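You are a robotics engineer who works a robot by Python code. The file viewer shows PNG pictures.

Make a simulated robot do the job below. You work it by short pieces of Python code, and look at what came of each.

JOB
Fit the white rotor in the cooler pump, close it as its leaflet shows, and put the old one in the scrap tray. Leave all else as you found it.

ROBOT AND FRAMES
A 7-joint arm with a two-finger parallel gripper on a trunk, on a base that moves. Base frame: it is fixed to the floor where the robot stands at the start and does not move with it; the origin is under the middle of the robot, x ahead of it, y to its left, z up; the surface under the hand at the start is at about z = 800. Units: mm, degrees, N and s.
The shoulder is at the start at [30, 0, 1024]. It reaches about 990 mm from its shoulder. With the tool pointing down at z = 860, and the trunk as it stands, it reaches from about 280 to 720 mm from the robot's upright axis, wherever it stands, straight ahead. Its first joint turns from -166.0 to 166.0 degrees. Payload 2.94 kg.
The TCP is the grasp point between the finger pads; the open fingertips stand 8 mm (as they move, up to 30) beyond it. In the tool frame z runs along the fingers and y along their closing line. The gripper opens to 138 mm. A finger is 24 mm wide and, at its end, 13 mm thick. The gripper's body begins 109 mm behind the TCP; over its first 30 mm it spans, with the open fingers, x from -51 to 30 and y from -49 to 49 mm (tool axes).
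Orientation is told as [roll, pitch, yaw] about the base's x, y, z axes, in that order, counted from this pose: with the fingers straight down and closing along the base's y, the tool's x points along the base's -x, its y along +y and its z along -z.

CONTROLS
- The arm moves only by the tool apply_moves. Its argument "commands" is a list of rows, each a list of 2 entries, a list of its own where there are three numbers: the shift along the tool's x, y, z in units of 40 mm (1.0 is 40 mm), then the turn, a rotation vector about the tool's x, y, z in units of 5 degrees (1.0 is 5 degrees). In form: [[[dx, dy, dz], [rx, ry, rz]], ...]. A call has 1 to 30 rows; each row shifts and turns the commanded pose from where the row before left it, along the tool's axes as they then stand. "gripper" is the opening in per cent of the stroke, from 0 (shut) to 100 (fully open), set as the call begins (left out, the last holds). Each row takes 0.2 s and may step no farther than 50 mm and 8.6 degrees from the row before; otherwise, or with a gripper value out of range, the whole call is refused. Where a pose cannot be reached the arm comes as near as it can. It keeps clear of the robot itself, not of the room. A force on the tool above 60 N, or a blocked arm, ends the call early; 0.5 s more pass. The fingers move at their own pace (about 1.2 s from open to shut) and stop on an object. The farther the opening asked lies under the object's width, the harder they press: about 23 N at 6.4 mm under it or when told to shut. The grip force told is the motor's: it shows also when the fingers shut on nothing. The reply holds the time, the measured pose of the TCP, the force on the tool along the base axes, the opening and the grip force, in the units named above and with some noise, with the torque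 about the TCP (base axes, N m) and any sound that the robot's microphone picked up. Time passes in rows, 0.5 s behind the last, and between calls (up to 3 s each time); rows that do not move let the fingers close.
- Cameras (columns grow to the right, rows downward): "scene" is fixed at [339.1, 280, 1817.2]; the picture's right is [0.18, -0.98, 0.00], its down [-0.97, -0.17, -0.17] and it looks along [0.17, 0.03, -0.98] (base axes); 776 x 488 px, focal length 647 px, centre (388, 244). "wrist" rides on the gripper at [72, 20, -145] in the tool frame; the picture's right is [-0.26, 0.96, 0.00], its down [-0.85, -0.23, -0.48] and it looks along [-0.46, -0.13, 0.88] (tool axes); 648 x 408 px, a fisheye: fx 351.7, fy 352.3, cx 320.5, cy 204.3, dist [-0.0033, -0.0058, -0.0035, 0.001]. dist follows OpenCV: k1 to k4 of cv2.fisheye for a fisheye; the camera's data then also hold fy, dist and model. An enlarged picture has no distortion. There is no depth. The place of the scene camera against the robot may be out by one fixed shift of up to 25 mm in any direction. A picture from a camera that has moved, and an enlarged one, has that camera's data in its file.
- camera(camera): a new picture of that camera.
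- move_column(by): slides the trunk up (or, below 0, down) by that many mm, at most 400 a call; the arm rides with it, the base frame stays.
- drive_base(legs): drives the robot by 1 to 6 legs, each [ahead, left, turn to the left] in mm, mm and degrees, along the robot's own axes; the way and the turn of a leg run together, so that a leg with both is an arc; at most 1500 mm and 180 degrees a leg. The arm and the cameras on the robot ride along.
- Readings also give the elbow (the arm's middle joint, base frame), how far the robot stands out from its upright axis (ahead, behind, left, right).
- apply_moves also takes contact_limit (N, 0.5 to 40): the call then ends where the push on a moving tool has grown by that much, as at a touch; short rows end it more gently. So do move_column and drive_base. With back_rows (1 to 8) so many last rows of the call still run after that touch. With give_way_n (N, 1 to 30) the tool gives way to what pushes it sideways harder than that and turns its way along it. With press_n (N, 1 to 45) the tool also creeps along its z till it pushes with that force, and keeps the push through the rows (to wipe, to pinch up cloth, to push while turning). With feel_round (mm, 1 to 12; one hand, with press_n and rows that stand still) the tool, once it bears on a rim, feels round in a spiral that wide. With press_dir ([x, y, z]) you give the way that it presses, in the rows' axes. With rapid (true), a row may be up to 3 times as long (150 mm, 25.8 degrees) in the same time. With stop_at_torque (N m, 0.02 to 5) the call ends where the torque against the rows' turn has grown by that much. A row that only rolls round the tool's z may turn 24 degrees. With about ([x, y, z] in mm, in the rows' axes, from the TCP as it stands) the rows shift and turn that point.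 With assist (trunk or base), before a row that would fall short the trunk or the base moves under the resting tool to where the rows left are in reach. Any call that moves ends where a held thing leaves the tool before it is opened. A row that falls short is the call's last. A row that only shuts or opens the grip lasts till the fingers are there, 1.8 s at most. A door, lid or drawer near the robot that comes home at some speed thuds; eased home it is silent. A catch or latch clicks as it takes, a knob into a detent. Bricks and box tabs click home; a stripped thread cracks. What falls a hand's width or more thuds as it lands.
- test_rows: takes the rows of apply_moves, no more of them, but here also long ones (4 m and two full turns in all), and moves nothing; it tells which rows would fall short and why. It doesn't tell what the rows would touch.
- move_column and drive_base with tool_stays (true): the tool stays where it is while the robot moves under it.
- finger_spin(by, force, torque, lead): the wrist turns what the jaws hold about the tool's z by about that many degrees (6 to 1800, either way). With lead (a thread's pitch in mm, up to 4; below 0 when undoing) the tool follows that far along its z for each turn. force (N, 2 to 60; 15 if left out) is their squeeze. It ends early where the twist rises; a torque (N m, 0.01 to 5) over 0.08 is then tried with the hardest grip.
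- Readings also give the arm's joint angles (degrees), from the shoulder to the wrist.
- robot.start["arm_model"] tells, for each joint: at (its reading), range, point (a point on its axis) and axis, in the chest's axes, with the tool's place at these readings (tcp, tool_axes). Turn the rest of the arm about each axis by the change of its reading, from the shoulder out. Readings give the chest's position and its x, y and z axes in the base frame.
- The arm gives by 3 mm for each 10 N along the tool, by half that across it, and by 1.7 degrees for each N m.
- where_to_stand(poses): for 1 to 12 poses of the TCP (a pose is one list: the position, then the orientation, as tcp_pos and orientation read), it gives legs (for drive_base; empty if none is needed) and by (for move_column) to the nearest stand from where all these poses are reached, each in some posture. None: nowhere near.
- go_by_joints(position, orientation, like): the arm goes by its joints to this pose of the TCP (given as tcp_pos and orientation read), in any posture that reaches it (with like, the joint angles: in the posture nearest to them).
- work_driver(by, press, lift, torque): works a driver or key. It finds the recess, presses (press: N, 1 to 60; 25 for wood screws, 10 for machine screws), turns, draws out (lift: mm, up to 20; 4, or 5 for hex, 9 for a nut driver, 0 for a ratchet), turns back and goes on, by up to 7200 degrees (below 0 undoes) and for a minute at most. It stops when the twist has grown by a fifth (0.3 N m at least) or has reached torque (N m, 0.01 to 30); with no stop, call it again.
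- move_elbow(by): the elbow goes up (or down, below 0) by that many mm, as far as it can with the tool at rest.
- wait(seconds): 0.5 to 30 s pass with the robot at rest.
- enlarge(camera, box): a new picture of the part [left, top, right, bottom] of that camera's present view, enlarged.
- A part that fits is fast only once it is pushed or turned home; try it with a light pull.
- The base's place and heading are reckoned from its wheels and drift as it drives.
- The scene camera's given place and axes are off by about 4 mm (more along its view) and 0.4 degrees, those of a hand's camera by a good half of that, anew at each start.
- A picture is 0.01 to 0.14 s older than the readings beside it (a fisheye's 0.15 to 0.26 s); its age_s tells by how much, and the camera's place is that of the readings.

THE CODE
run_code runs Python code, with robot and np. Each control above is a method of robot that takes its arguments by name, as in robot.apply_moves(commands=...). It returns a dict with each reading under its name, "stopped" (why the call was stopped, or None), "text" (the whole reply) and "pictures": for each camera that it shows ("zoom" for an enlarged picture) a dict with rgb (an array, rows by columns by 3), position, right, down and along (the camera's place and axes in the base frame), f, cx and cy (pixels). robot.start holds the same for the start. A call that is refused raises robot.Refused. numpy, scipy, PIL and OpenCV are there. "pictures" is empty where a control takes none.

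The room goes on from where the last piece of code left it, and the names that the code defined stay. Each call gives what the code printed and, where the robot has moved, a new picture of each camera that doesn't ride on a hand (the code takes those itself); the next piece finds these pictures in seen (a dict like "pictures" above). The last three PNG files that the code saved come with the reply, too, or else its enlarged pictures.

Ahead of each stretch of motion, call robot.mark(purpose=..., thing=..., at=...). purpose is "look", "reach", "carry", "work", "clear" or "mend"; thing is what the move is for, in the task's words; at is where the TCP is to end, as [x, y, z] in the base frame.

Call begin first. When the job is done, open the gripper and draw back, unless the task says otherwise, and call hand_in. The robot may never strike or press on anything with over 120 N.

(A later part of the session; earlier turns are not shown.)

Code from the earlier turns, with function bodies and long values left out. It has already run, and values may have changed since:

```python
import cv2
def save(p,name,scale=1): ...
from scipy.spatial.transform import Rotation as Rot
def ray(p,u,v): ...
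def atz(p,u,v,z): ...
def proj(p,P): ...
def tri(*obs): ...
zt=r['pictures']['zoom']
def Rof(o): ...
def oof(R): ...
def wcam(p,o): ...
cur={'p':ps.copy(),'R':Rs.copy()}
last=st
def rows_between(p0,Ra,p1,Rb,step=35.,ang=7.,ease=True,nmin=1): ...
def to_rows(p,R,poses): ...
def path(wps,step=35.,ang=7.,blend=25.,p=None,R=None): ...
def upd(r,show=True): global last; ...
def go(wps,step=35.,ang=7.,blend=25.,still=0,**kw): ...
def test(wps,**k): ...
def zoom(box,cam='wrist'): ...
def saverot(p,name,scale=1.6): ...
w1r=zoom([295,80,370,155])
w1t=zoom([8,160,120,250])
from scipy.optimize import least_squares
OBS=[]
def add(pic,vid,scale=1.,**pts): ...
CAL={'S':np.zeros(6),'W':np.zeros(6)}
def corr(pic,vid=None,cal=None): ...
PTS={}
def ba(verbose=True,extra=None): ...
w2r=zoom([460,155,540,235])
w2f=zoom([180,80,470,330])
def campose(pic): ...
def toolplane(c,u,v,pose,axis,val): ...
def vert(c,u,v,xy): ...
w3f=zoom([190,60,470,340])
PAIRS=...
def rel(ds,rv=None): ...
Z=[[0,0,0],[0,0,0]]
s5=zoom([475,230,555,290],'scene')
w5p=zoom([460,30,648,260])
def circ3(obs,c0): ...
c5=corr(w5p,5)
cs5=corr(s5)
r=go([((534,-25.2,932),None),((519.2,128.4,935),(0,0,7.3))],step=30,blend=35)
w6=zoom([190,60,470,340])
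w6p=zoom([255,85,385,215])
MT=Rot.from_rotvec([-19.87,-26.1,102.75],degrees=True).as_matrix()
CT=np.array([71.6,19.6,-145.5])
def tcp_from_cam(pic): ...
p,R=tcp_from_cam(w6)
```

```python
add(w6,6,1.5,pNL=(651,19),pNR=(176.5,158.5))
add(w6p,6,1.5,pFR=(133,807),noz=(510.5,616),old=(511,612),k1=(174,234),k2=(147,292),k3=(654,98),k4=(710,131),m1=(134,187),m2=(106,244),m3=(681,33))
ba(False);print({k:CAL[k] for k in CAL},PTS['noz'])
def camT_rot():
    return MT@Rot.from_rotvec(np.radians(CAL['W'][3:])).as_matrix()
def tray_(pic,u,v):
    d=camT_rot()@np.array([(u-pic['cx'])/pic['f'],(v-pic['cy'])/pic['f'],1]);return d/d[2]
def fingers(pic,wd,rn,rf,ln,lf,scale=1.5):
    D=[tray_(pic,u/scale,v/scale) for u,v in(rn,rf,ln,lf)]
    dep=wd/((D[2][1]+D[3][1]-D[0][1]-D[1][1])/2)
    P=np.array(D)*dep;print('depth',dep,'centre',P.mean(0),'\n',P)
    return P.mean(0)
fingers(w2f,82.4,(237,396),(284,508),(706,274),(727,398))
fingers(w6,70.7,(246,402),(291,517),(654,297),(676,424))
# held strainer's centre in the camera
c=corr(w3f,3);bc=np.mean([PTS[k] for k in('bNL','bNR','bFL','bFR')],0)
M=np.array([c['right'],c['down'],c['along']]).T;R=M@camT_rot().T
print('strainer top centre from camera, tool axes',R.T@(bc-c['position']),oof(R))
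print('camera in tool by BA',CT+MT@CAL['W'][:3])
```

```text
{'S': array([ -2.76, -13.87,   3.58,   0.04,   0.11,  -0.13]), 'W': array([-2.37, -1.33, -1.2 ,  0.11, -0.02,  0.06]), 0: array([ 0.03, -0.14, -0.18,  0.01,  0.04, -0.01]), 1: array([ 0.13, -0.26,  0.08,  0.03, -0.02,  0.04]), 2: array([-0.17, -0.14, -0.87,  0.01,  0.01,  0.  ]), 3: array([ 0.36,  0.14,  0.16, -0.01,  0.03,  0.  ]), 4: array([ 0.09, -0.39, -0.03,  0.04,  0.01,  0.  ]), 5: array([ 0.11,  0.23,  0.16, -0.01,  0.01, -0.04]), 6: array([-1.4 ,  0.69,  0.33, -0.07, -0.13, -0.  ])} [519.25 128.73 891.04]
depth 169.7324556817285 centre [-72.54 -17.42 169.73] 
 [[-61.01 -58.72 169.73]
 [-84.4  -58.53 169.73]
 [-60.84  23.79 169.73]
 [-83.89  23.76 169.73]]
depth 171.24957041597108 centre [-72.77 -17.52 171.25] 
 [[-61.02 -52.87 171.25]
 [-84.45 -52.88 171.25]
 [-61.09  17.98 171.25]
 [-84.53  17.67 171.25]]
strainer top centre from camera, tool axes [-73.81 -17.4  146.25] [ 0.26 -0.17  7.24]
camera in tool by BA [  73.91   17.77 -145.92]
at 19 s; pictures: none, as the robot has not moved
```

```python
import inspect
def ba(verbose=True,extra=None):
    names=sorted({o[0] for o in OBS if len({q[4] for q in OBS if q[0]==o[0]})>=2})
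    vids=sorted({o[4] for o in OBS if o[4]!='S'})
    obs=[o for o in OBS if o[0] in names]
    P0=[tri(*[(corr(o[1]),o[2],o[3]) for o in obs if o[0]==n])[0] for n in names]
    x0=np.r_[CAL['S'],CAL['W'],np.zeros(6*len(vids)),np.ravel(P0)]
    def un(x):
        cal={'S':x[:6],'W':x[6:12]}
        for i,v in enumerate(vids): cal[v]=x[12+6*i:18+6*i]
        return cal,dict(zip(names,x[12+6*len(vids):].reshape(-1,3)))
    def f(x):
        cal,P=un(x);res=[];cache={}
        for n,pic,u,v,vid in obs:
            if id(pic) not in cache: cache[id(pic)]=corr(pic,vid,cal)
            res+=list((proj(cache[id(pic)],P[n])-[u,v])/0.7)
        res+=list(cal['S']/[14,14,14,.4,.4,.4])+list(cal['W']/[2,2,2.5,.25,.25,.25])
        for v in vids: res+=list(cal[v]/[.7,.7,.7,.08,.08,.08])
        for grp in (['pNL','pNR','pFR','pFL'],['bNL','bNR','bFL','bFR'],['sNL','sNR','sFR','sFL'],['lL','lR'],['k%d'%i for i in range(1,9)]):
            z=[P[n][2] for n in grp if n in P]
            res+=list((np.array(z)-np.mean(z))/0.1)
        return np.array(res)
    s=least_squares(f,x0,loss='soft_l1',f_scale=2)
    cal,P=un(s.x);CAL.clear();CAL.update(cal);PTS.update(P)
    print('rms px',np.sqrt(np.mean(s.fun[:2*len(obs)]**2)),'max',np.abs(s.fun[:2*len(obs)]).max(),obs[np.abs(s.fun[:2*len(obs)]).argmax()//2][0::4])
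    if verbose:
        for k in cal: print(k,cal[k])
        for n in P: print(n,P[n])
ba()
FC=(fingers(w2f,82.4,(237,396),(284,508),(706,274),(727,398))+fingers(w6,70.7,(246,402),(291,517),(654,297),(676,424)))/2
def toolpose(c,depth=146.):
    M=np.array([c['right'],c['down'],c['along']]).T;R=M@camT_rot().T
    return c['position']+R@np.array([FC[0],FC[1],depth]),R
for i,(pic,p,o) in enumerate(PAIRS):
    q,R=toolpose(corr(pic,i));q2,_=toolpose(corr(pic));print(i,q,oof(R),'reading err',np.array(p)-q,np.array(o)-oof(R),'cam err',q2-q)
```

```text
rms px 0.7518530773822937 max 4.00681643683421 ('rot', 0)
S [ -1.56 -11.46   3.78   0.23   0.06  -0.14]
W [-2.49 -1.31 -1.08 -0.08  0.03  0.05]
0 [-0.08 -0.54 -0.58 -0.    0.04  0.02]
1 [ 0.03 -0.36  0.23  0.06 -0.04  0.02]
2 [-0.32 -0.33 -1.43 -0.03  0.02  0.03]
3 [ 0.37  0.27  0.23 -0.01  0.04  0.01]
4 [ 0.16 -0.71  0.28  0.03  0.01  0.  ]
5 [ 0.6   0.8   0.24 -0.01  0.03 -0.1 ]
6 [-1.37  0.8   0.53 -0.04 -0.15  0.01]
bFL [542.45 152.82 897.18]
bFR [547.97 111.34 897.17]
bNL [492.31 146.4  897.13]
bNR [497.71 104.77 897.13]
k1 [491.74 103.55 864.18]
k2 [496.29 100.09 864.18]
k3 [486.31 145.66 864.24]
k4 [489.69 150.14 864.25]
k5 [550.52 107.17 864.13]
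k6 [554.03 111.68 864.11]
lL [692.57 648.27 805.38]
lR [756.58 231.78 805.41]
m1 [488.77  99.79 857.77]
m2 [493.15  96.22 857.91]
m3 [482.37 148.65 858.54]
noz [519.78 128.67 891.67]
old [519.94 128.69 890.2 ]
pFR [570.18  76.9  812.35]
pNL [470.09 180.95 812.35]
pNR [484.94  65.85 812.34]
rot [610.29 291.92 865.9 ]
sFR [633.76 273.73 818.29]
sNL [586.66 310.13 818.32]
sNR [592.01 268.42 818.27]
depth 169.4800362977211 centre [-73.12 -17.41 169.48] 
 [[-61.61 -58.7  169.48]
 [-85.02 -58.53 169.48]
 [-61.39  23.79 169.48]
 [-84.47  23.78 169.48]]
depth 170.99620804617695 centre [-73.36 -17.52 171.  ] 
 [[-61.62 -52.86 171.  ]
 [-85.08 -52.88 171.  ]
 [-61.64  17.98 171.  ]
 [-85.12  17.69 171.  ]]
0 [ 407.44 -140.87 1000.02] [ 0.04 -0.03  0.04] reading err [ 0.56 -1.33  1.08] [-0.04 -0.07 -0.04] cam err [ 0.7  -0.24 -0.27]
1 [484.68  95.13 999.61] [ 14.04 -43.86  38.8 ] reading err [-0.08 -1.03 -0.01] [-0.04 -0.14 -0.  ] cam err [ 0.05 -0.13  0.56]
2 [517.83 129.72 955.39] [-0.23  0.35  7.67] reading err [ 0.97 -0.12 -0.39] [-0.07 -0.05  0.03] cam err [ 0.92  0.13 -1.15]
3 [519.29 128.63 896.67] [ 0.27 -0.16  7.24] reading err [ 1.01  0.47 -0.77] [ 0.03  0.06 -0.04] cam err [-0.43 -0.43  0.06]
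4 [519.45 127.3  911.58] [ 0.44 -0.15  7.27] reading err [1.45 0.2  0.32] [-0.04  0.05 -0.07] cam err [ 0.53 -0.28  0.62]
5 [533.28 -25.   838.47] [ 0.24 -0.12  7.24] reading err [ 0.72 -0.2  -0.87] [ 0.06  0.12 -0.04] cam err [-0.93 -0.57 -0.19]
6 [517.73 129.41 934.89] [ 0.23 -0.19  7.23] reading err [0.47 0.19 0.81] [ 0.07  0.09 -0.03] cam err [-0.81  1.92  0.05]
at 19 s; pictures: none, as the robot has not moved
```

```python
def gray(p): return cv2.cvtColor(np.asarray(p['rgb']).astype(np.uint8),cv2.COLOR_RGB2GRAY).astype(np.float32)
def projN(c,P):
    M=np.array([c['right'],c['down'],c['along']]);q=(np.asarray(P,float)-c['position'])@M.T
    return np.stack([c['cx']+c['f']*q[...,0]/q[...,2],c['cy']+c['f']*q[...,1]/q[...,2]],-1)
def ortho(c,P,half,res=0.1,color=False):
    g=np.arange(-half,half+res/2,res);X,Y=np.meshgrid(g,g)
    W=np.stack([P[0]-Y,P[1]-X,np.full_like(X,P[2])],-1);uv=projN(c,W).astype(np.float32)-0.5
    return cv2.remap(np.asarray(c['rgb']).astype(np.uint8) if color else gray(c),uv[...,0],uv[...,1],cv2.INTER_CUBIC)
REF={'pNL':(w6,6),'pNR':(w6,6),'pFR':(w6p,6),'k3':(w6p,6),'k1':(w6p,6),'sNL':(w2r,2),'sNR':(w1r,1),'sFR':(w1r,1)}
def locate(pic,names=('pNL','pNR','pFR','k1','k3'),manual={},show=True):
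    c=corr(pic);obs={n:np.array(uv)/1.5 for n,uv in manual.items()}
    for n in names:
        uv=proj(c,PTS[n])
        if not(5<uv[0]<643 and 5<uv[1]<643): continue
        t=ortho(corr(*REF[n]),PTS[n],4.2);s=ortho(c,PTS[n],8.2)
        e=lambda a:np.hypot(*np.gradient(cv2.GaussianBlur(a,(0,0),3))).astype(np.float32)**0.5
        m=cv2.matchTemplate(e(s),e(t),cv2.TM_CCOEFF_NORMED);_,sc,_,(j,i)=cv2.minMaxLoc(m)
        if sc>0.7: obs[n]=proj(c,PTS[n]+[-(i-40)*.1,-(j-40)*.1,0])
        if show: print(n,round(sc,2),(i-40,j-40),end='; ')
    def f(x):
        cc=corr(pic,'t',{**CAL,'t':x})
        return np.r_[np.ravel([(proj(cc,PTS[n])-obs[n])/0.5 for n in obs]),x/[1,1,1,.08,.08,.08]]
    s=least_squares(f,np.zeros(6),loss='soft_l1')
    cc=corr(pic,'t',{**CAL,'t':s.x});q,R=toolpose(cc)
    if show: print('\n res',s.fun[:-6]*.5,'\n tool',q,oof(R),'tip axis(28)',q+28*R[:,2])
    return cc,q,R
cc,q,R=locate(w6)
cc,q,R=locate(w3f)
cc,q,R=locate(w6)
AX=np.array([519.85,128.7])
d=np.r_[AX,896.3]-q
r=go([(cur['p']+d,(0.1,0,7.3))],step=12)
w7=zoom([190,50,470,330]);save(w7,'c.png',1.5)
cc,q,R=locate(w7)
```

```text
pNL 0.94 (9, -21); pNR 0.99 (8, -22); pFR 0.91 (7, -23); k1 0.93 (7, -20); k3 0.95 (8, -21); 
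 res [ 0.09  0.18 -0.16  0.17 -0.25 -0.14  0.23 -0.23 -0.06  0.06] 
 tool [517.67 129.29 934.91] [ 0.31 -0.2   7.26] tip axis(28) [517.75 129.45 906.91]
pNL 0.79 (3, 4); pNR 0.98 (5, 5); pFR 0.44 (-19, -7); k1 0.26 (-40, -40); k3 0.2 (-40, -40); 
 res [-0.06 -0.19  0.1   0.22] 
 tool [519.25 128.66 896.62] [ 0.24 -0.16  7.27] tip axis(28) [519.31 128.79 868.62]
pNL 0.94 (9, -21); pNR 0.99 (8, -22); pFR 0.91 (7, -23); k1 0.93 (7, -20); k3 0.95 (8, -21); 
 res [ 0.09  0.18 -0.16  0.17 -0.25 -0.14  0.23 -0.23 -0.06  0.06] 
 tool [517.67 129.29 934.91] [ 0.31 -0.2   7.26] tip axis(28) [517.75 129.45 906.91]
time_s: 20.3 | tcp_pos: [522.1, 128.7, 896.9] | orientation: [-0.1, 0.0, 7.5] | ft_force: [0.0, 0.1, 0.0] | ft_torque: [0.01, -0.02, -0.01] | grip_width: 70.7 | gripper_force: 0.0 | joint angles: [-14.5, 27.2, 0.3, 95.4, -0.3, 57.3, 7.4] | joints allow a turn about the tool's z of: [210.0, -220.0] | robot x, y, heading: [2.0, -0.7, 0.1] | chest position: [0.2, -0.9, 1023.7]
pNL 0.8 (2, 11); pNR 0.98 (4, 5); pFR 0.63 (-28, -4); k1 0.94 (5, 5); k3 0.96 (5, 8); 
 res [ 0.19 -0.33  0.16  0.01 -0.17  0.05 -0.08  0.22] 
 tool [520.73 128.87 896.31] [-0.08 -0.03  7.62] tip axis(28) [520.75 128.83 868.31]
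at 20 s; pictures: scene, c.png
```

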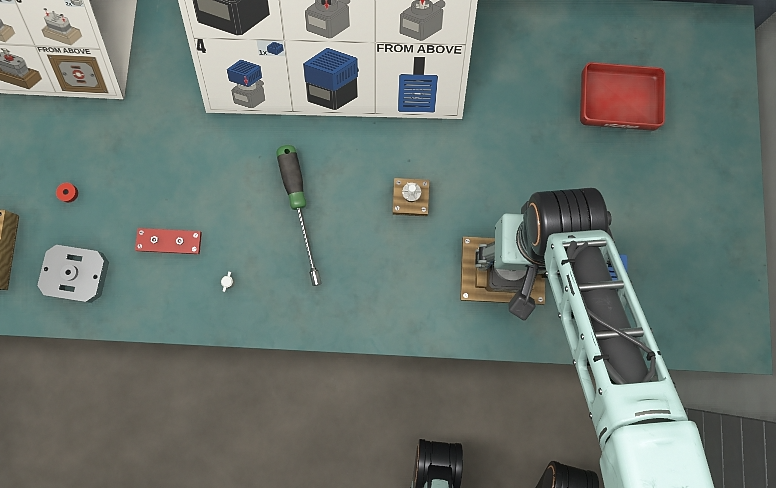

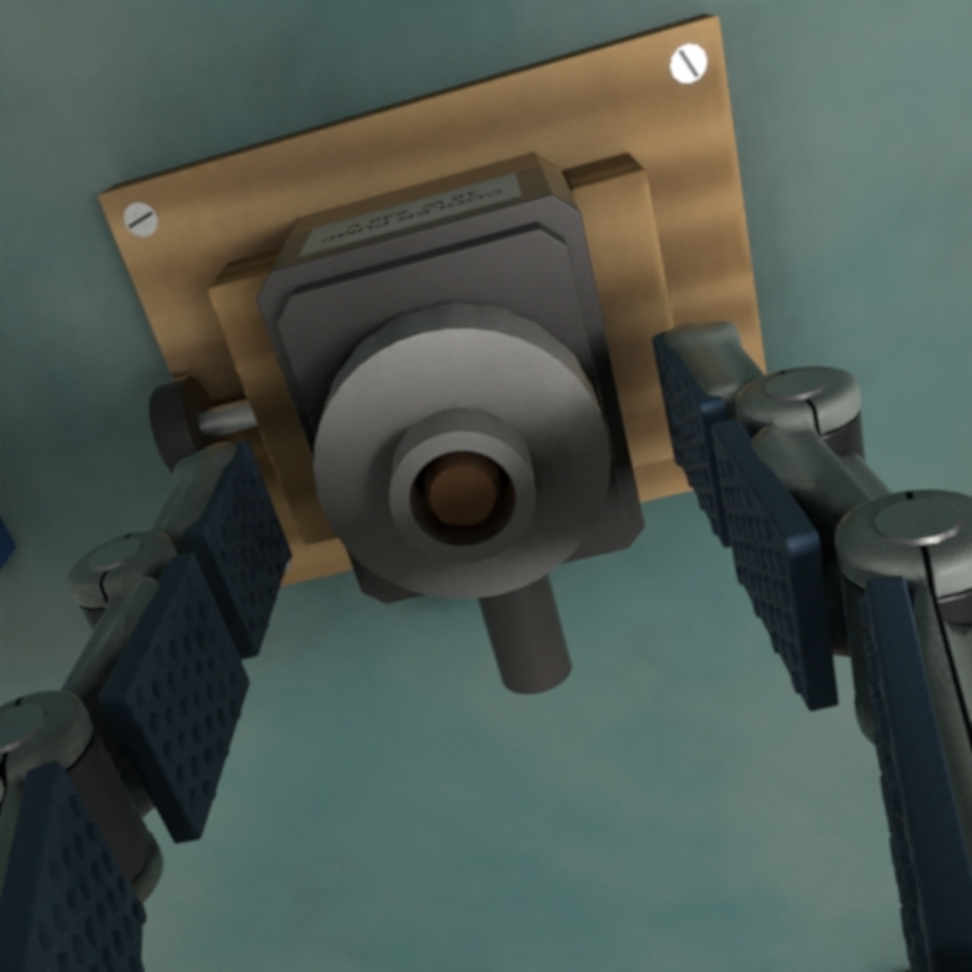

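```python
robot.mark(purpose='work',thing='cap: unscrew it',at=[521,128.7,902])
r=upd(robot.finger_spin(by=-900,force=22,torque=1.5,lead=-3))
w8=zoom([190,50,470,330]);save(w8,'c.png',1.5)
cc,q,R=locate(w8)
```

```text
time_s: 39.4 | tcp_pos: [520.3, 128.6, 906.0] | orientation: [-0.3, 0.4, -152.8] | ft_force: [-0.1, -1.1, 0.3] | ft_torque: [0.01, -0.02, 0.0] | grip_width: 48.9 | gripper_force: 22.7 | joint angles: [18.6, 33.3, 45.7, 95.4, -26.0, 62.3, -172.7] | robot x, y, heading: [2.0, -0.7, 0.1] | chest position: [0.3, -0.9, 1023.9] | fingers rolled: -560.0 | strokes: 4 | stopped: it has come off its thread and is still held
pNL 0.63 (-10, 10); pNR 0.15 (40, 15); pFR 0.67 (-2, 3); k1 0.45 (-14, 29); k3 0.37 (-6, 6); 
 res [] 
 tool [520.79 128.02 904.95] [  -0.2     0.37 -152.72] tip axis(28) [520.91 128.19 876.95]
at 39 s; pictures: scene, c.png
```

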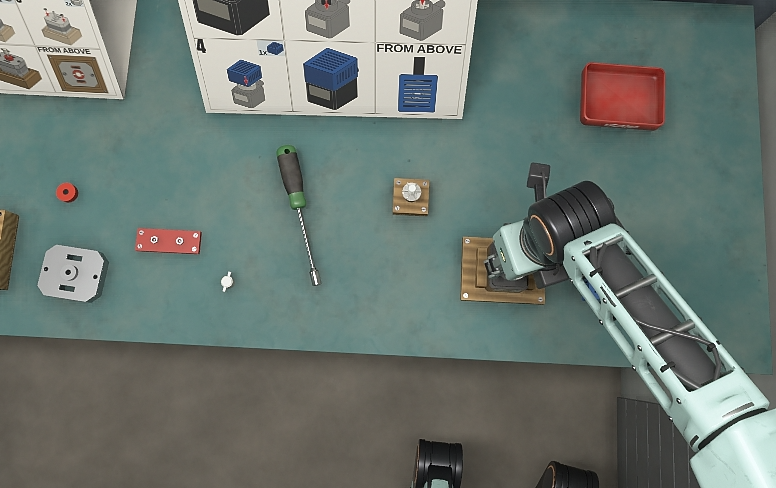

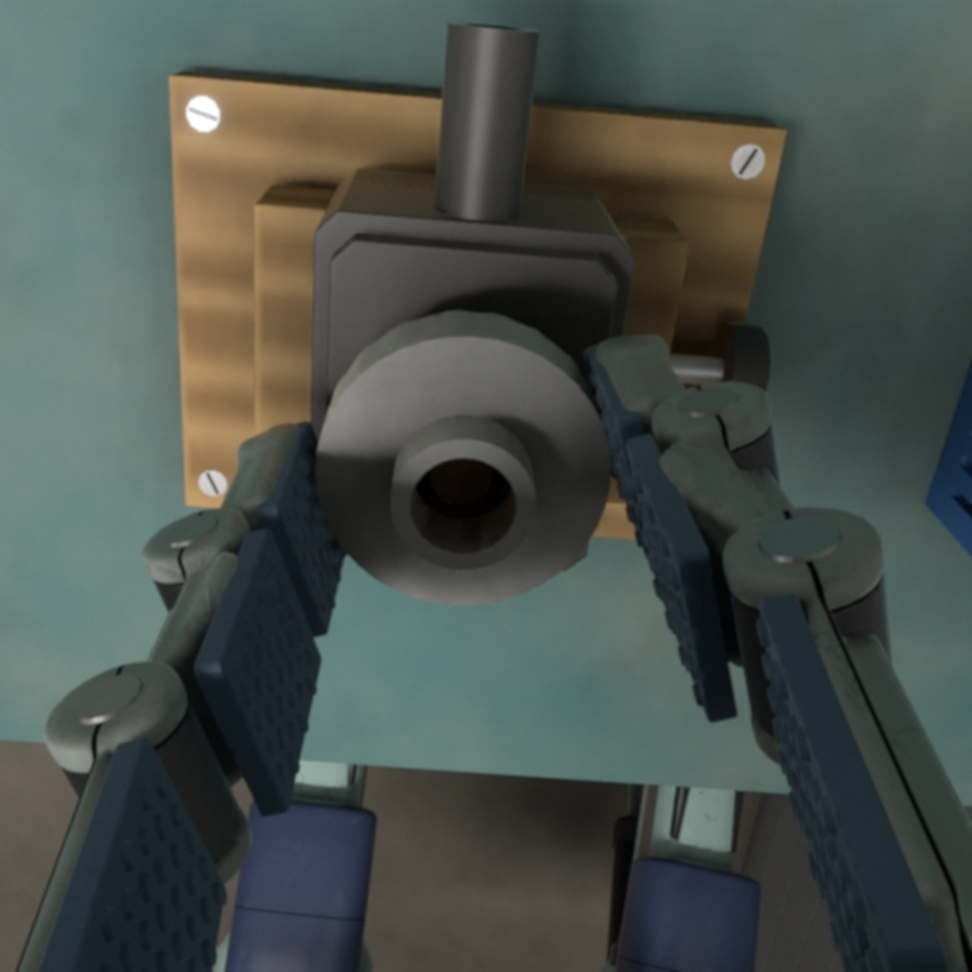

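```python
add(w8,8,1.5,pFL=(203,114),pFR=(748,161),pNL=(213,483.5),k7=(357,240),k8=(331,263),k6=(598,260),k5=(619,287))
add(w7,7,1.5,pNL=(688.5,63),pNR=(140.5,219.5),k1=(291,304),k3=(539,229),m1=(276,269),m2=(257,301),m3=(553,194))
robot.mark(purpose='carry',thing='cap to the bench beside the pump',at=[490,258,830])
r=go([((520.4,128.6,930),None)],step=8)
wp=[((520.4,128.6,945),(0,0,200)),((490,258,942),(0,0,135)),((490,258,842),(0,0,97))]
test(wp,step=25,ang=8)
r=go(wp,step=25,ang=8,blend=30)
r=upd(robot.apply_moves(commands=rel([(0,0,-2)]*9),contact_limit=3))
cap_set=(cur['p'].copy(),cur['R'].copy())
w9=zoom([190,50,470,330]);save(w9,'c.png',1.5)
w9w=robot.camera(camera='wrist')['pictures']['wrist'];save(w9w,'w.png',2)
s9=zoom([475,230,555,290],'scene');save(s9,'b.png',1.5)
```

```text
time_s: 41.0 | tcp_pos: [520.8, 126.3, 929.3] | orientation: [-0.3, 0.4, -152.8] | ft_force: [0.5, 0.2, 0.0] | ft_torque: [-0.02, -0.01, -0.02] | grip_width: 48.9 | gripper_force: 22.4 | joint angles: [20.7, 32.5, 48.9, 93.6, -26.0, 65.7, -172.8] | joints allow a turn about the tool's z of: [360.0, -20.0] | robot x, y, heading: [2.0, -0.7, 0.1] | chest position: [0.3, -0.9, 1023.6]
every row is in reach
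time_s: 44.7 | tcp_pos: [489.1, 260.1, 843.1] | orientation: [0.3, 0.1, 97.2] | ft_force: [0.0, 0.1, 0.2] | ft_torque: [0.01, 0.03, 0.02] | grip_width: 48.9 | gripper_force: 23.1 | joint angles: [-12.8, 36.2, 23.0, 93.6, -16.5, 53.7, -55.3] | joints allow a turn about the tool's z of: [280.0, -150.0] | robot x, y, heading: [2.0, -0.7, 0.1] | chest position: [0.4, -0.9, 1023.6]
time_s: 47.0 | tcp_pos: [490.2, 258.8, 830.3] | orientation: [0.2, 0.0, 97.2] | ft_force: [0.2, 0.7, 0.4] | ft_torque: [0.04, -0.03, 0.01] | grip_width: 48.9 | gripper_force: 22.3 | joint angles: [-13.1, 37.4, 22.6, 94.0, -17.1, 52.2, -55.1] | joints allow a turn about the tool's z of: [280.0, -150.0] | robot x, y, heading: [2.0, -0.7, 0.1] | chest position: [0.3, -0.9, 1023.6] | stopped in row 9: the force on the tool changed by as much as was asked; the commanded pose now lies on the row's line, as far along as the tool got
at 47 s; pictures: scene, c.png, w.png, b.png
```

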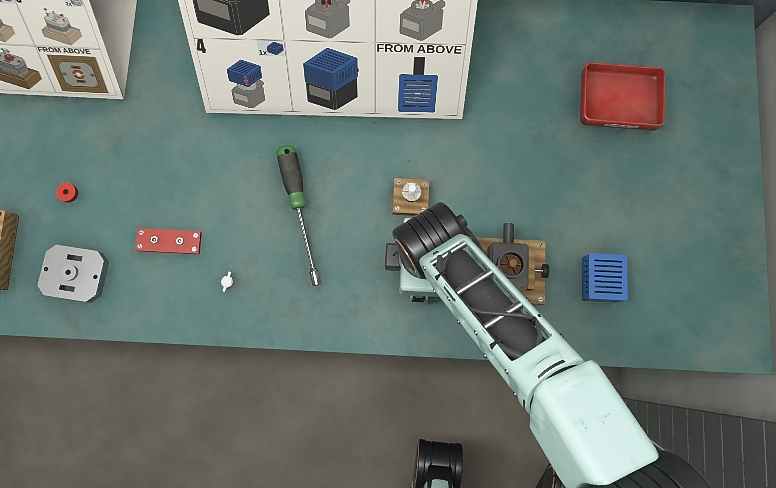

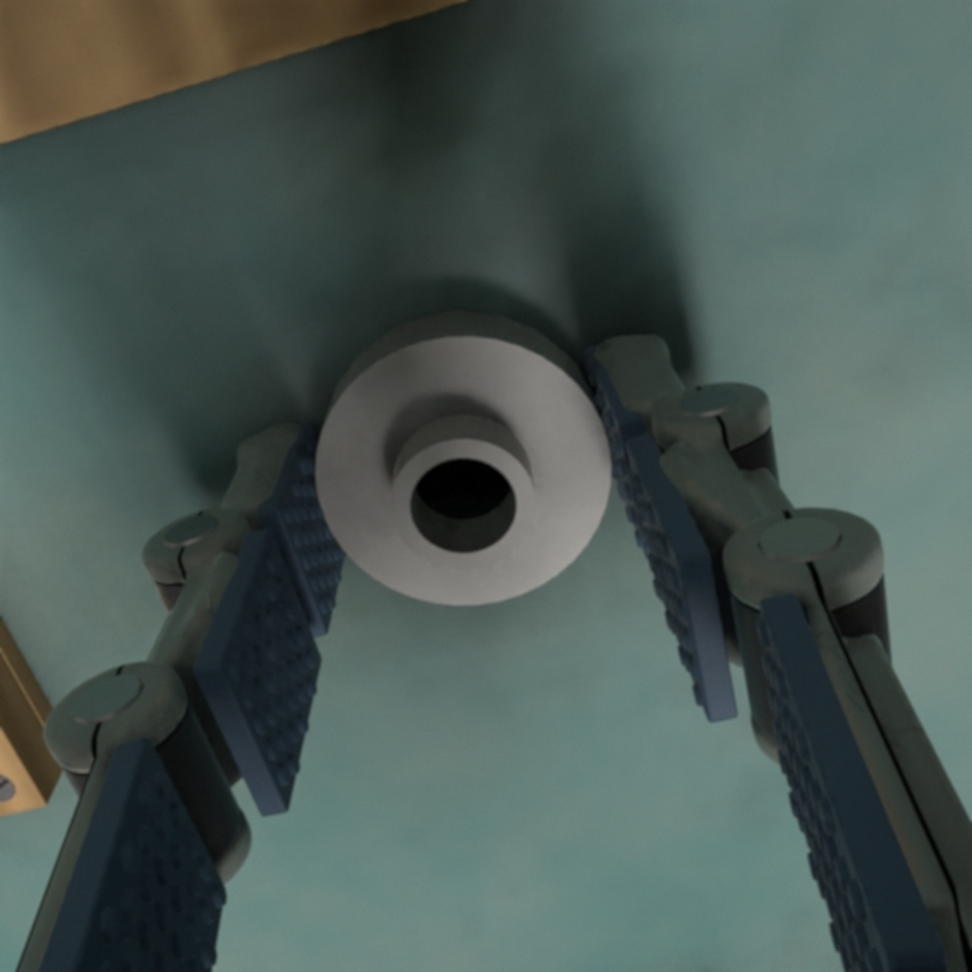

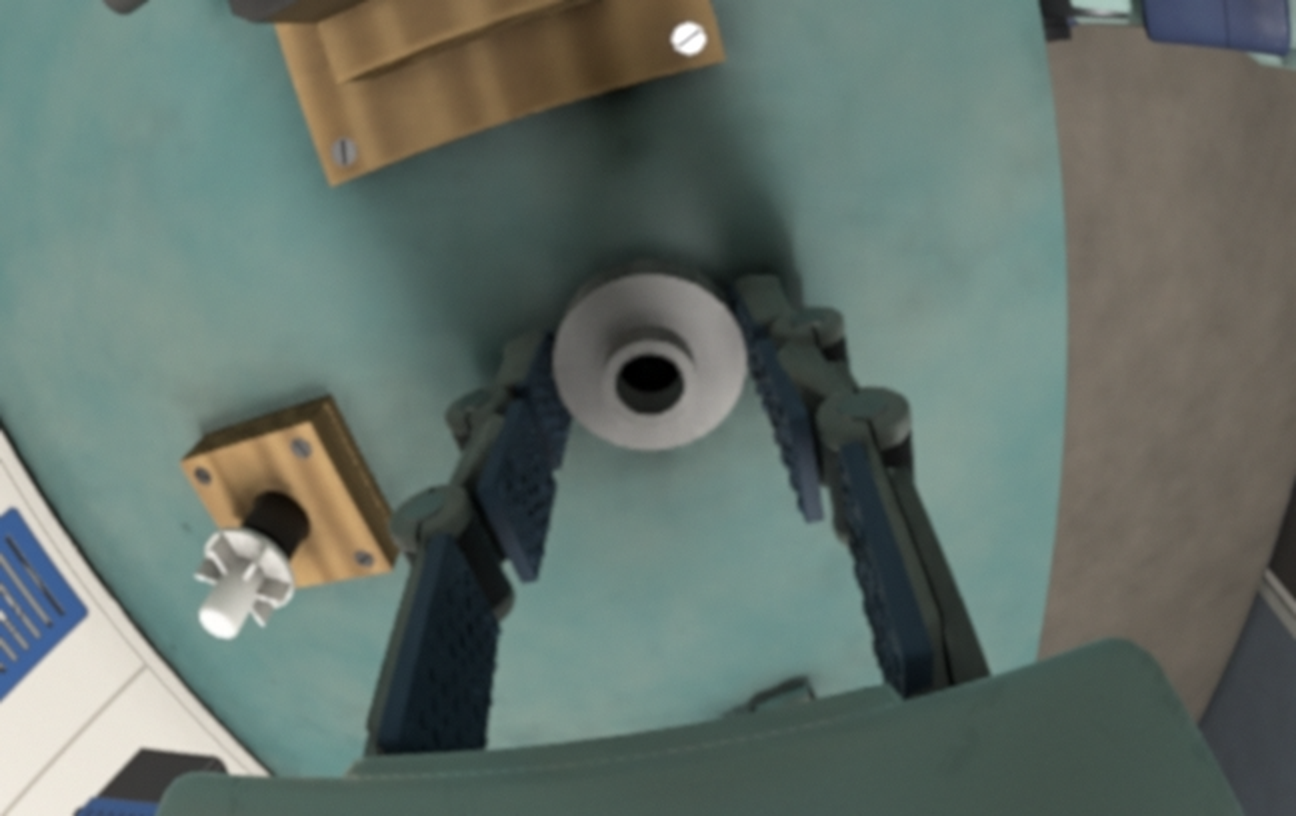

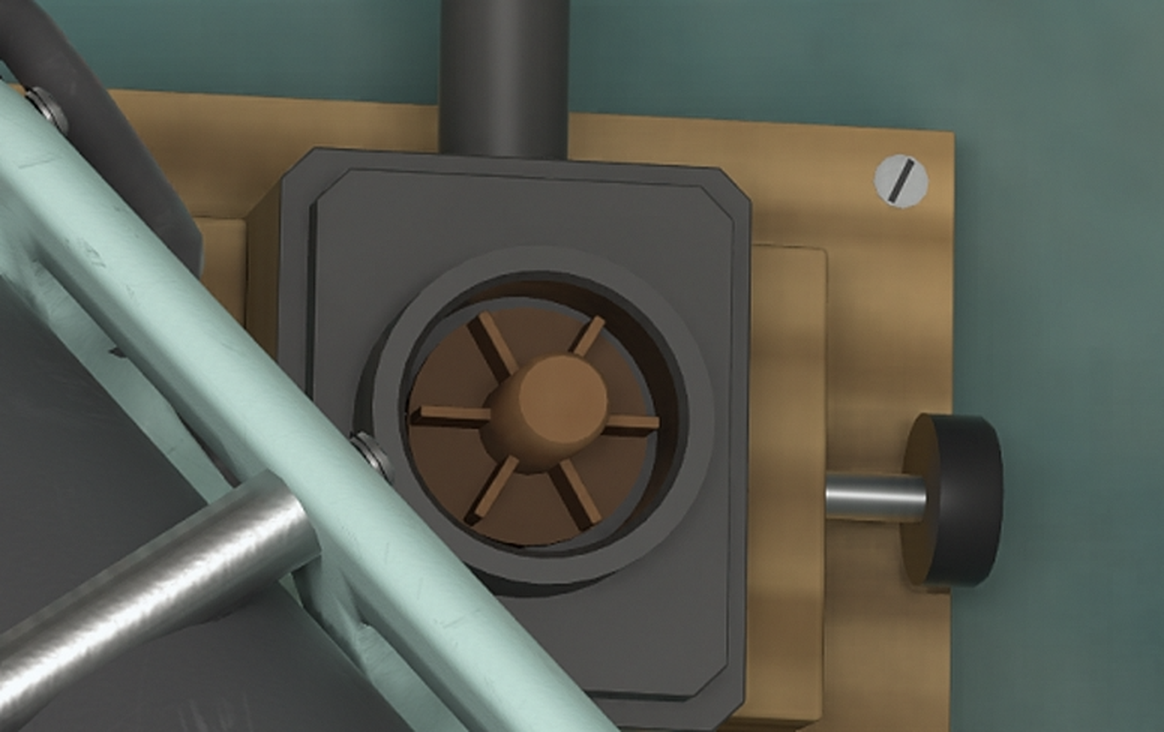

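```python
w9r=zoom([80,190,210,325]);save(w9r,'a.png',1.5)
w9p=zoom([150,0,370,110]);save(w9p,'b.png',1.5)
```

```text
at 47 s; pictures: a.png, b.png
```

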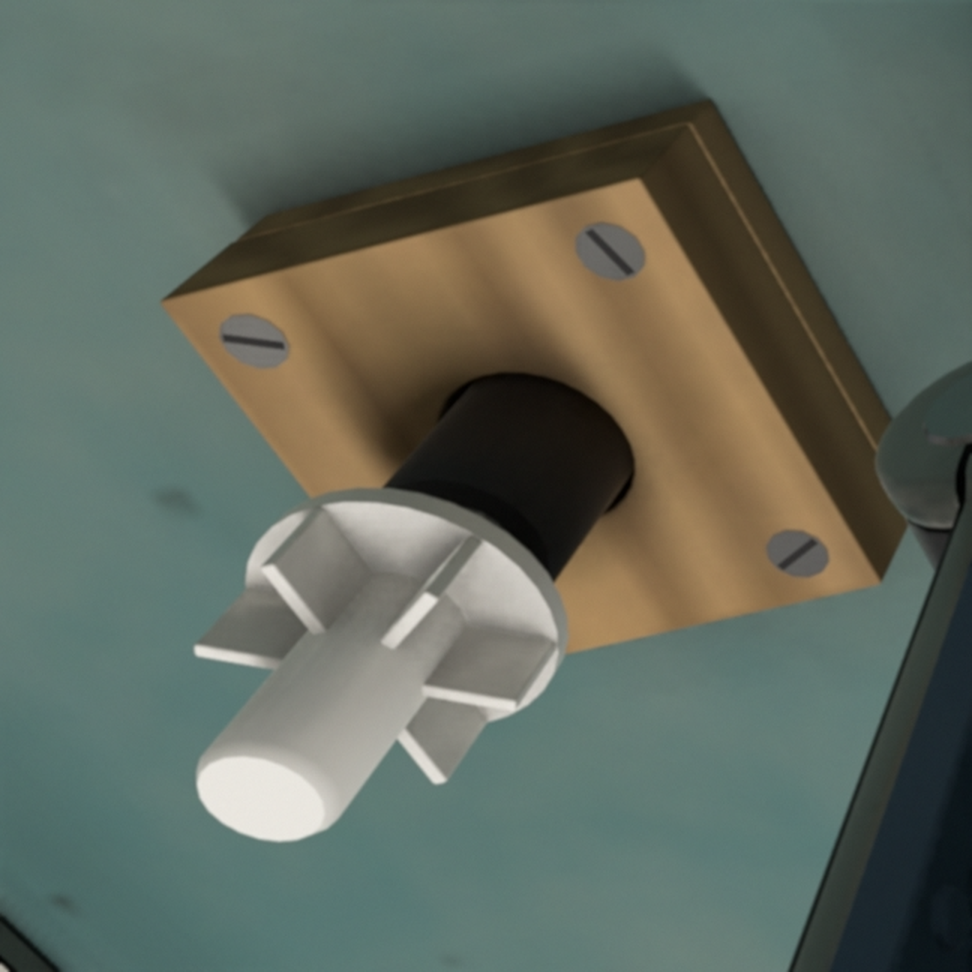

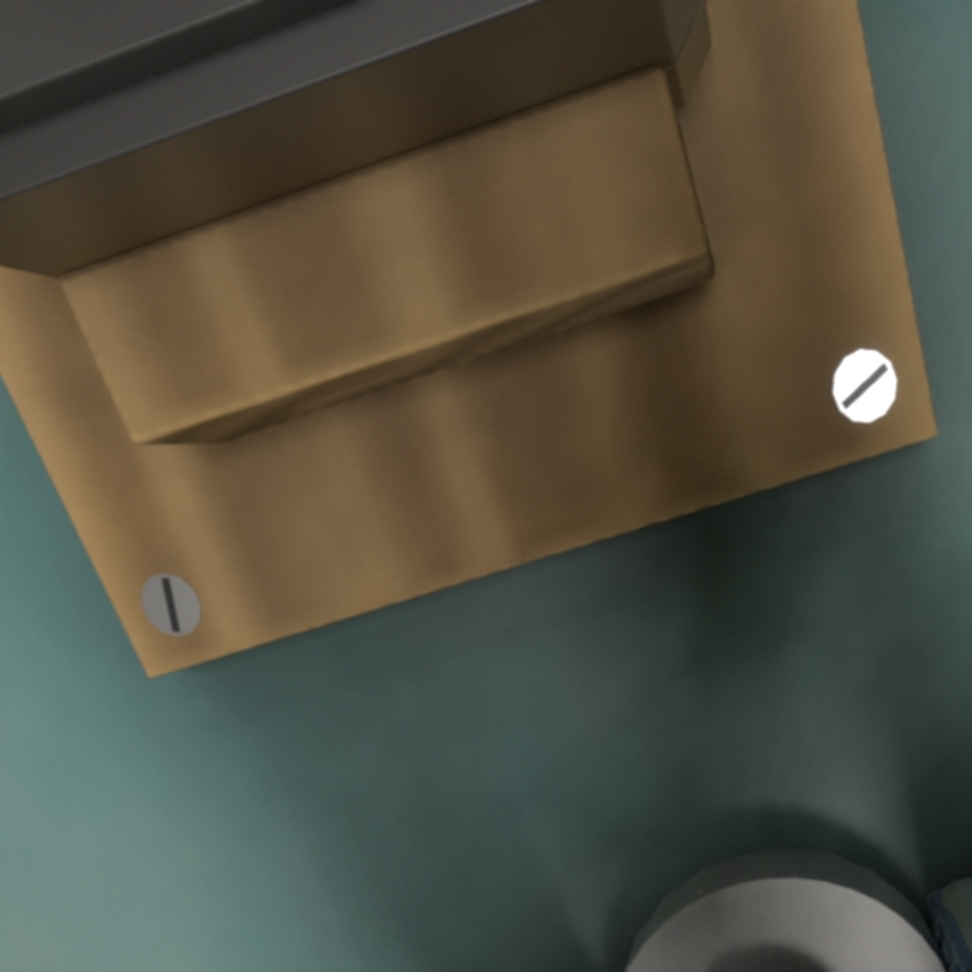

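```python
OBS[:]=[o for o in OBS if not(o[0]=='rot' and o[4]==0)]
add(w9r,9,1.5,sFR=(254.5,341.5),sNR=(610,251.5),sNL=(797.5,554),rot=(261.5,799),v1=(195,651),v2=(515,706),v3=(441,781),v4=(268,568))
add(w1r,1,1.5,v1=(483,741),v2=(684,616),v3=(675,678),v4=(486,679))
add(w2r,2,1.5,v1=(524,815),v2=(688,559),v3=(769,655))
add(w9p,9,1.5,pNL=(865,385.5),pFL=(171,604.5))
ba()
FC=(fingers(w2f,82.4,(237,396),(284,508),(706,274),(727,398))+fingers(w6,70.7,(246,402),(291,517),(654,297),(676,424)))/2
print('camera in tool by BA',CT+MT@CAL['W'][:3])
AX=(PTS['noz'][:2]+PTS['old'][:2])/2
print('stand centre',(PTS['sFR']+PTS['sNL'])/2, 'vanes centre',(PTS['v1']+PTS['v2'])/2,(PTS['v3']+PTS['v4'])/2)
c=corr(s9)
for z in (874,876,878):
    P=np.array([atz(c,u/1.5,v/1.5,z) for u,v in[(545,245),(714,415),(545,584),(373,413)]]);Q=np.array([atz(c,u/1.5,v/1.5,z) for u,v in[(545,270),(689,415),(545,558),(399,413)]])
    print(z,P.mean(0),np.linalg.norm(P-P.mean(0),axis=1),np.linalg.norm(Q-Q.mean(0),axis=1))
ct=corr(zt);cw=corr(w1t,1)
print('tray rim',tri((ct,572,384),(cw,108/1.5,490/1.5)),tri((ct,197,358),(cw,884/1.5,436/1.5)),tri((ct,205,91),(cw,893/1.5,588/1.5)),tri((ct,578,118),(cw,258/1.5,663/1.5)))
# held cap in tool frame
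def heldcam(pic):
    c=dict(pic);M=camT_rot();c['right'],c['down'],c['along']=M.T;c['position']=np.array([-FC[0],-FC[1],-146.]);return c
hc=heldcam(w9)
def circR(c,pix,R,x0):
    s=least_squares(lambda x:[np.linalg.norm(atz(c,u/1.5,v/1.5,x[2])[:2]-x[:2])-R for u,v in pix],x0);return s.x,s.fun
print('cap top in tool',circR(hc,[(316,465),(611,470),(463,336),(465,605)],24.5,[0,0,15]))
o,d=ray(hc,584/1.5,348/1.5);print('tip',o+d*(12-o[0])/d[0]);o,d=ray(hc,311/1.5,423/1.5);print('tip',o+d*(12-o[0])/d[0],o+d*(-24.45-o[1])/d[1])
for pit in (-25,-35,-45,-55):
    R=Rof((0,pit,0));tip=np.array([835,-22,815.]);p=tip-R[:,2]*78
    print(pit,p);test([((700,20,975),(0,pit*.6,3)),(p+[0,0,60],(0,pit,0)),(p,None)],p=(520,128,975),R=Rof((0,0,7)))
```

```text
rms px 0.8581326121358127 max 7.13033963831005 ('k1', 7)
S [ -2.41 -11.29   1.31   0.24   0.09  -0.12]
W [-2.65 -1.32 -1.77 -0.1  -0.    0.06]
0 [-0.19 -0.66 -0.16  0.02  0.02 -0.  ]
1 [ 0.15 -0.45  0.13  0.06 -0.04  0.01]
2 [-0.21 -0.47 -1.21 -0.04  0.02  0.02]
3 [ 0.42  0.1   0.63 -0.01  0.04  0.01]
4 [ 0.18 -0.8   0.51  0.03  0.01  0.  ]
5 [ 0.17  0.67  0.69 -0.01  0.01 -0.12]
6 [-1.26  0.69  0.81 -0.04 -0.14  0.01]
7 [ 0.47  0.38 -0.28 -0.    0.05  0.08]
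8 [-0.34  0.48 -0.77 -0.01 -0.01  0.01]
9 [ 0.06 -0.15 -0.69 -0.    0.02 -0.02]
bFL [542.54 152.7  896.81]
bFR [548.07 111.07 896.8 ]
bNL [492.22 146.27 896.75]
bNR [497.61 104.5  896.76]
k1 [491.66 103.27 863.79]
k2 [496.18  99.83 863.76]
k3 [486.18 145.56 863.81]
k4 [489.58 150.05 863.82]
k5 [550.54 106.85 863.75]
k6 [554.13 111.49 863.69]
k7 [548.51 153.74 863.74]
k8 [543.82 157.45 863.76]
lL [693.34 649.56 804.66]
lR [757.44 231.78 804.7 ]
m1 [488.61  99.62 857.19]
m2 [493.06  95.94 857.5 ]
m3 [482.23 148.61 858.02]
noz [519.76 128.51 891.35]
old [519.92 128.53 889.88]
pFL [555.51 191.96 811.75]
pFR [570.35  76.51 811.73]
pNL [469.94 180.87 811.74]
pNR [484.78  65.42 811.75]
rot [610.59 292.16 865.58]
sFR [634.19 273.97 817.57]
sNL [586.99 310.47 817.61]
sNR [592.35 268.62 817.58]
v1 [623.53 286.65 851.6 ]
v2 [597.05 297.13 852.02]
v3 [608.64 306.32 851.49]
v4 [612.65 278.49 851.15]
depth 169.45544742784597 centre [-73.13 -17.53 169.46] 
 [[-61.6  -58.81 169.46]
 [-85.02 -58.65 169.46]
 [-61.41  23.68 169.46]
 [-84.48  23.66 169.46]]
depth 170.97193546627568 centre [-73.37 -17.63 170.97] 
 [[-61.61 -52.97 170.97]
 [-85.07 -53.   170.97]
 [-61.66  17.87 170.97]
 [-85.13  17.56 170.97]]
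camera in tool by BA [  74.22   17.57 -146.43]
stand centre [610.59 292.22 817.59] vanes centre [610.29 291.89 851.81] [610.65 292.4  851.32]
874 [520.67 127.87 874.  ] [20.72 20.51 20.69 20.69] [17.62 17.46 17.56 17.58]
876 [520.31 128.2  876.  ] [20.67 20.47 20.65 20.65] [17.58 17.42 17.52 17.55]
878 [519.95 128.53 878.  ] [20.63 20.43 20.61 20.61] [17.55 17.39 17.49 17.51]
tray rim (array([799.07, -87.05, 825.87]), [0.54, 0.54]) (array([784.44,  37.94, 828.15]), [0.76, 0.76]) (array([879.45,  47.04, 826.2 ]), [1.22, 1.22]) (array([893.59, -78.98, 824.65]), [0.17, 0.17])
cap top in tool (array([-0.68, -0.15, 15.19]), array([-0.05, -0.05,  0.05,  0.04]))
tip [12.   24.28 27.15]
tip [ 12.   -23.68  25.02] [ 10.86 -24.45  28.2 ]
-25 [802.04 -22.   885.69]
would fall short: row 9, 10, 11 (row 9: the arm is stretched; short by 10.0 mm and 1.0 degrees; no clear posture reaches the last pose from here; it does with the base 71.0 mm ahead and 71.0 to the left; it does with the tool turned by [0.0, -27.0, -13.0] degrees about the base axes; with assist the robot looks for a place from which the rows are in reach)
-35 [790.26 -22.   878.89]
would fall short: row 12 (row 12: the arm is stretched; short by 17.0 mm and 0.0 degrees; the last pose is in reach with the trunk moved by -50.0 mm; with assist the robot looks for a place from which the rows are in reach)
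-45 [779.85 -22.   870.15]
every row is in reach
-55 [771.11 -22.   859.74]
every row is in reach
at 47 s; pictures: scene
```

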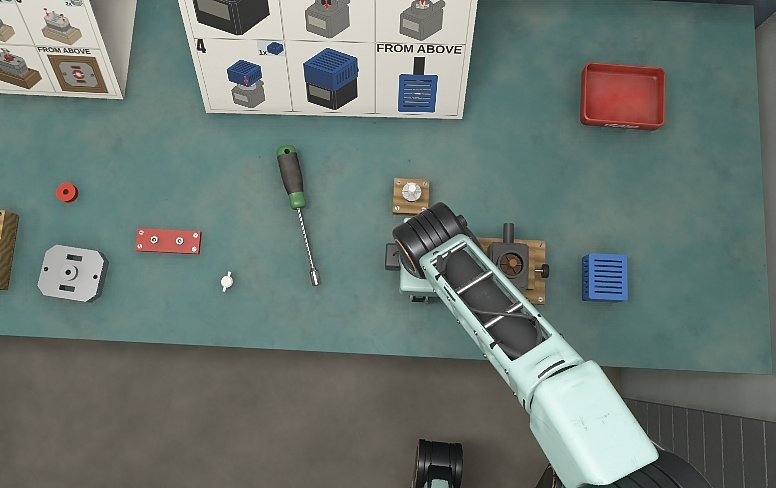

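```python
OBS[:]=[o for o in OBS if not(o[0]=='k1' and o[4]==7)]
c9=corr(w9p,9);cap_tool_vis=toolpose(c9);print('cap set, by vision',cap_tool_vis[0],cap_set[0])
robot.mark(purpose='clear',thing='cap',at=[490,258.8,870])
r=upd(robot.apply_moves(commands=[Z]+rel([(0,0,6),(0,0,14),(0,0,20)]),gripper=45))
robot.mark(purpose='reach',thing='old rotor',at=[520.3,128.5,909.5])
r=go([((492,252,938),(0,0,75)),((520.3,128.5,938),(0,0,7.3))],step=30,ang=8,blend=35,gripper=19)
w10=zoom([230,70,430,270]);save(w10,'c.png',1.5)
cc,q,R=locate(w10)
```

```text
cap set, by vision [489.55 258.84 830.16] [490.2 258.8 830.3]
time_s: 48.5 | tcp_pos: [488.5, 258.9, 868.4] | orientation: [0.2, 0.0, 97.2] | ft_force: [-0.2, 0.3, -0.7] | ft_torque: [0.0, 0.0, -0.01] | grip_width: 61.9 | gripper_force: 0.2 | joint angles: [-12.2, 33.9, 23.8, 92.9, -15.5, 56.6, -56.2] | joints allow a turn about the tool's z of: [280.0, -150.0] | robot x, y, heading: [2.0, -0.7, 0.1] | chest position: [0.4, -0.9, 1023.6]
time_s: 51.6 | tcp_pos: [522.7, 129.1, 939.1] | orientation: [0.0, -0.1, 7.2] | ft_force: [-0.4, -0.1, -0.2] | ft_torque: [0.02, 0.0, 0.02] | grip_width: 26.0 | gripper_force: 0.0 | joint angles: [-11.3, 24.5, 4.6, 92.3, -2.1, 63.3, 9.2] | joints allow a turn about the tool's z of: [210.0, -220.0] | robot x, y, heading: [2.0, -0.7, 0.1] | chest position: [0.3, -1.0, 1023.6]
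pNR 0.98 (7, 0); pFR 0.51 (33, 5); k1 0.95 (1, 4); k3 0.95 (-2, 4); 
 res [-0.24  1.98  0.25 -0.01 -0.02 -0.63] 
 tool [519.58 130.68 939.03] [ 0.   -0.05  7.47] tip axis(28) [519.6  130.69 911.03]
at 52 s; pictures: scene, c.png
```

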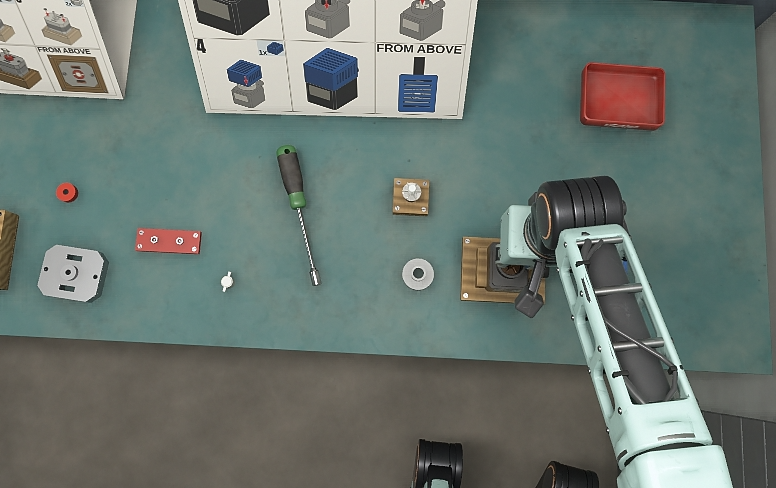

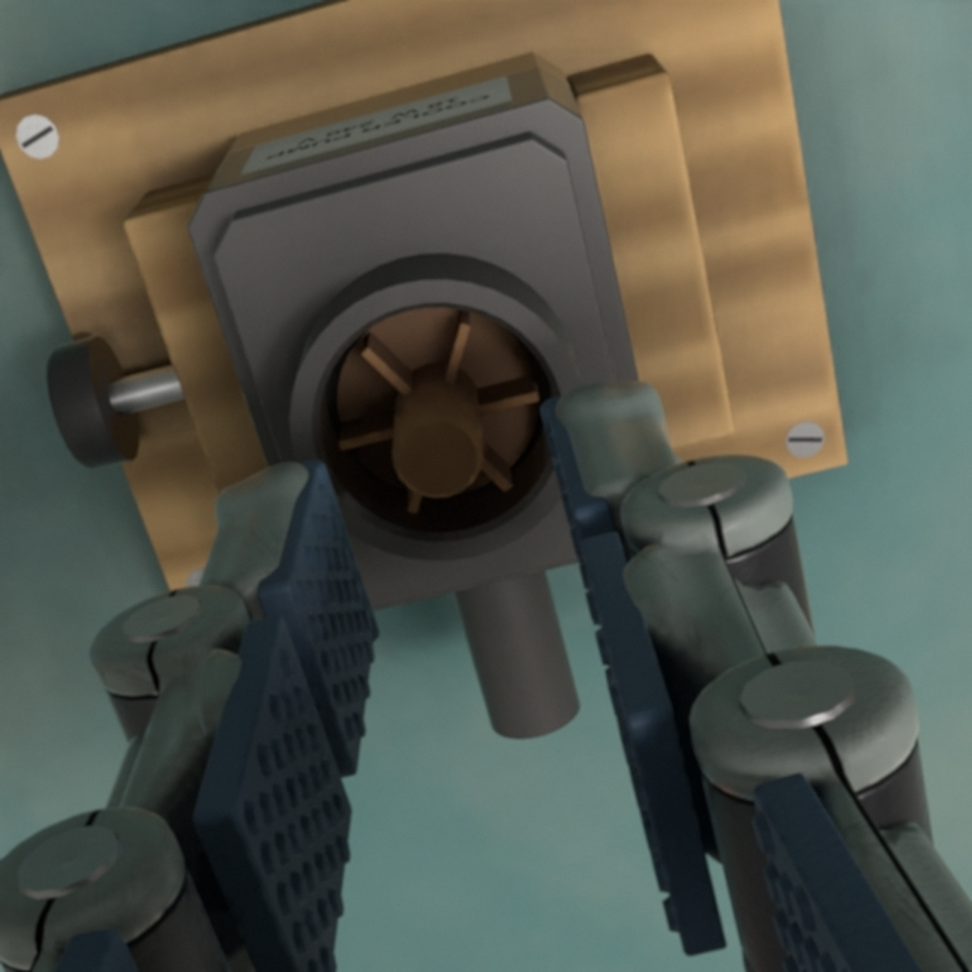

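```python
REF['pFL']=(w9p,9)
NAMES=('pNL','pNR','pFR','pFL','k1','k3')
print(toolpose(corr(w10))[0],w10['age_s'])
w10b=zoom([230,70,430,270]);print(toolpose(corr(w10b))[0],w10b['age_s'])
cc,q,R=locate(w10b,NAMES,manual={})
print('stem top',atz(cc,437/1.5,459/1.5,889.9))
print('neck',circR(cc,[(440,279),(290,420),(330,326),(440,559),(540,317)],20.6,[520,128,878]))
hc=heldcam(w10b)
for uv,y in(((324,461),-13),((540,405),13)):
    o,d=ray(hc,uv[0]/1.5,uv[1]/1.5);print('tip',o+d*(11.6-o[0])/d[0],o+d*(y-o[1])/d[1])
o,d=ray(hc,379/1.5,634/1.5);print('tip far',o+d*(-11.8-o[0])/d[0],o+d*(-13-o[1])/d[1])
am=robot.start['arm_model']
def fk(r):
    T=np.eye(4)
    for a0,a,p,ax in zip(am['at'],r['joint angles'],am['point'],am['axis']):
        Rm=Rot.from_rotvec(np.radians(a-a0)*np.array(ax)).as_matrix();S=np.eye(4);S[:3,:3]=Rm;S[:3,3]=np.array(p)-Rm@p;T=T@S
    return T[:3,:3]@am['tcp']+T[:3,3]+r['chest position']
print('fk',fk(last))
```

```text
[519.69 130.05 938.73] 0.189
[519.69 130.05 938.73] 0.189
pNR 0.98 (7, 0); pFR 0.51 (33, 5); pFL 0.95 (-4, 10); k1 0.96 (1, 4); k3 0.95 (-2, 4); 
 res [-0.16  1.4   0.4  -0.13  0.14 -0.22 -0.24 -0.1 ] 
 tool [519.49 130.85 939.33] [-0.01 -0.03  7.66] tip axis(28) [519.51 130.85 911.33]
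stem top [520.1  128.36 889.9 ]
neck (array([520.48, 128.52, 876.23]), array([ 0.01,  0.14, -0.15, -0.05,  0.05]))
tip [ 11.6  -12.97  26.52] [ 11.55 -13.    26.67]
tip [11.6  12.93 26.58] [12.48 13.   24.12]
tip far [-11.8  -13.11  26.19] [-11.5  -13.    25.59]
fk [521.44 128.81 938.21]
at 52 s; pictures: 075_zoom.png
```

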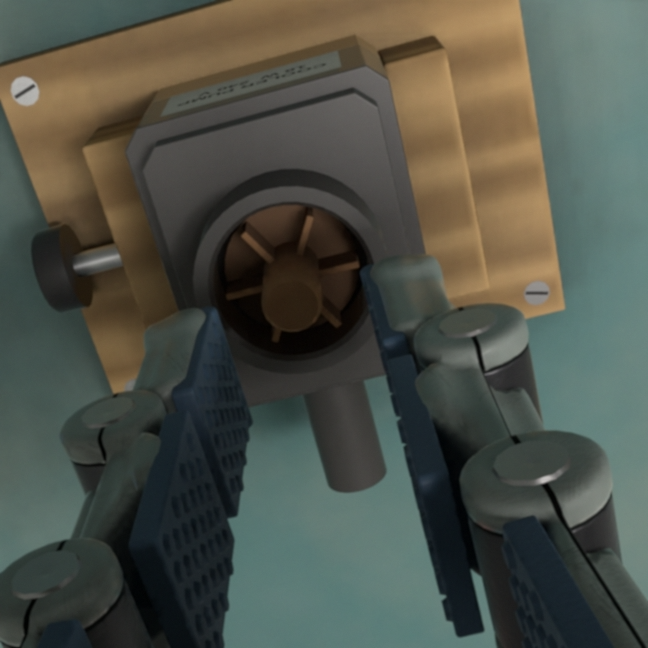

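```python
r=upd(robot.wait(seconds=0.5));print('fk',fk(r))
w10=zoom([225,60,435,270]);print(toolpose(corr(w10))[0])
cc,q,R=locate(w10,NAMES);save(w10,'c.png',1.5)
```

```text
time_s: 52.1 | tcp_pos: [522.5, 129.6, 939.0] | orientation: [-0.1, -0.2, 7.4] | ft_force: [0.2, 0.5, 0.3] | mean force: [-0.09, 0.11, 0.03] | ft_torque: [0.03, 0.02, 0.05] | grip_width: 26.0 | gripper_force: 0.2 | joint angles: [-11.3, 24.5, 4.6, 92.3, -2.1, 63.3, 9.1] | robot x, y, heading: [2.0, -0.7, 0.1] | chest position: [0.3, -0.9, 1023.6]
fk [521.44 128.91 938.21]
[519.46 130.63 938.52]
pNR 0.98 (10, -11); pFR 0.48 (37, -4); pFL 0.95 (14, -6); k1 0.95 (9, -11); k3 0.94 (9, -10); 
 res [ 0.2   0.09  0.35  0.39 -0.09 -0.22 -0.41 -0.07] 
 tool [520.1  129.63 939.49] [ 0.09 -0.1   7.41] tip axis(28) [520.14 129.68 911.49]
at 52 s; pictures: scene, c.png
```

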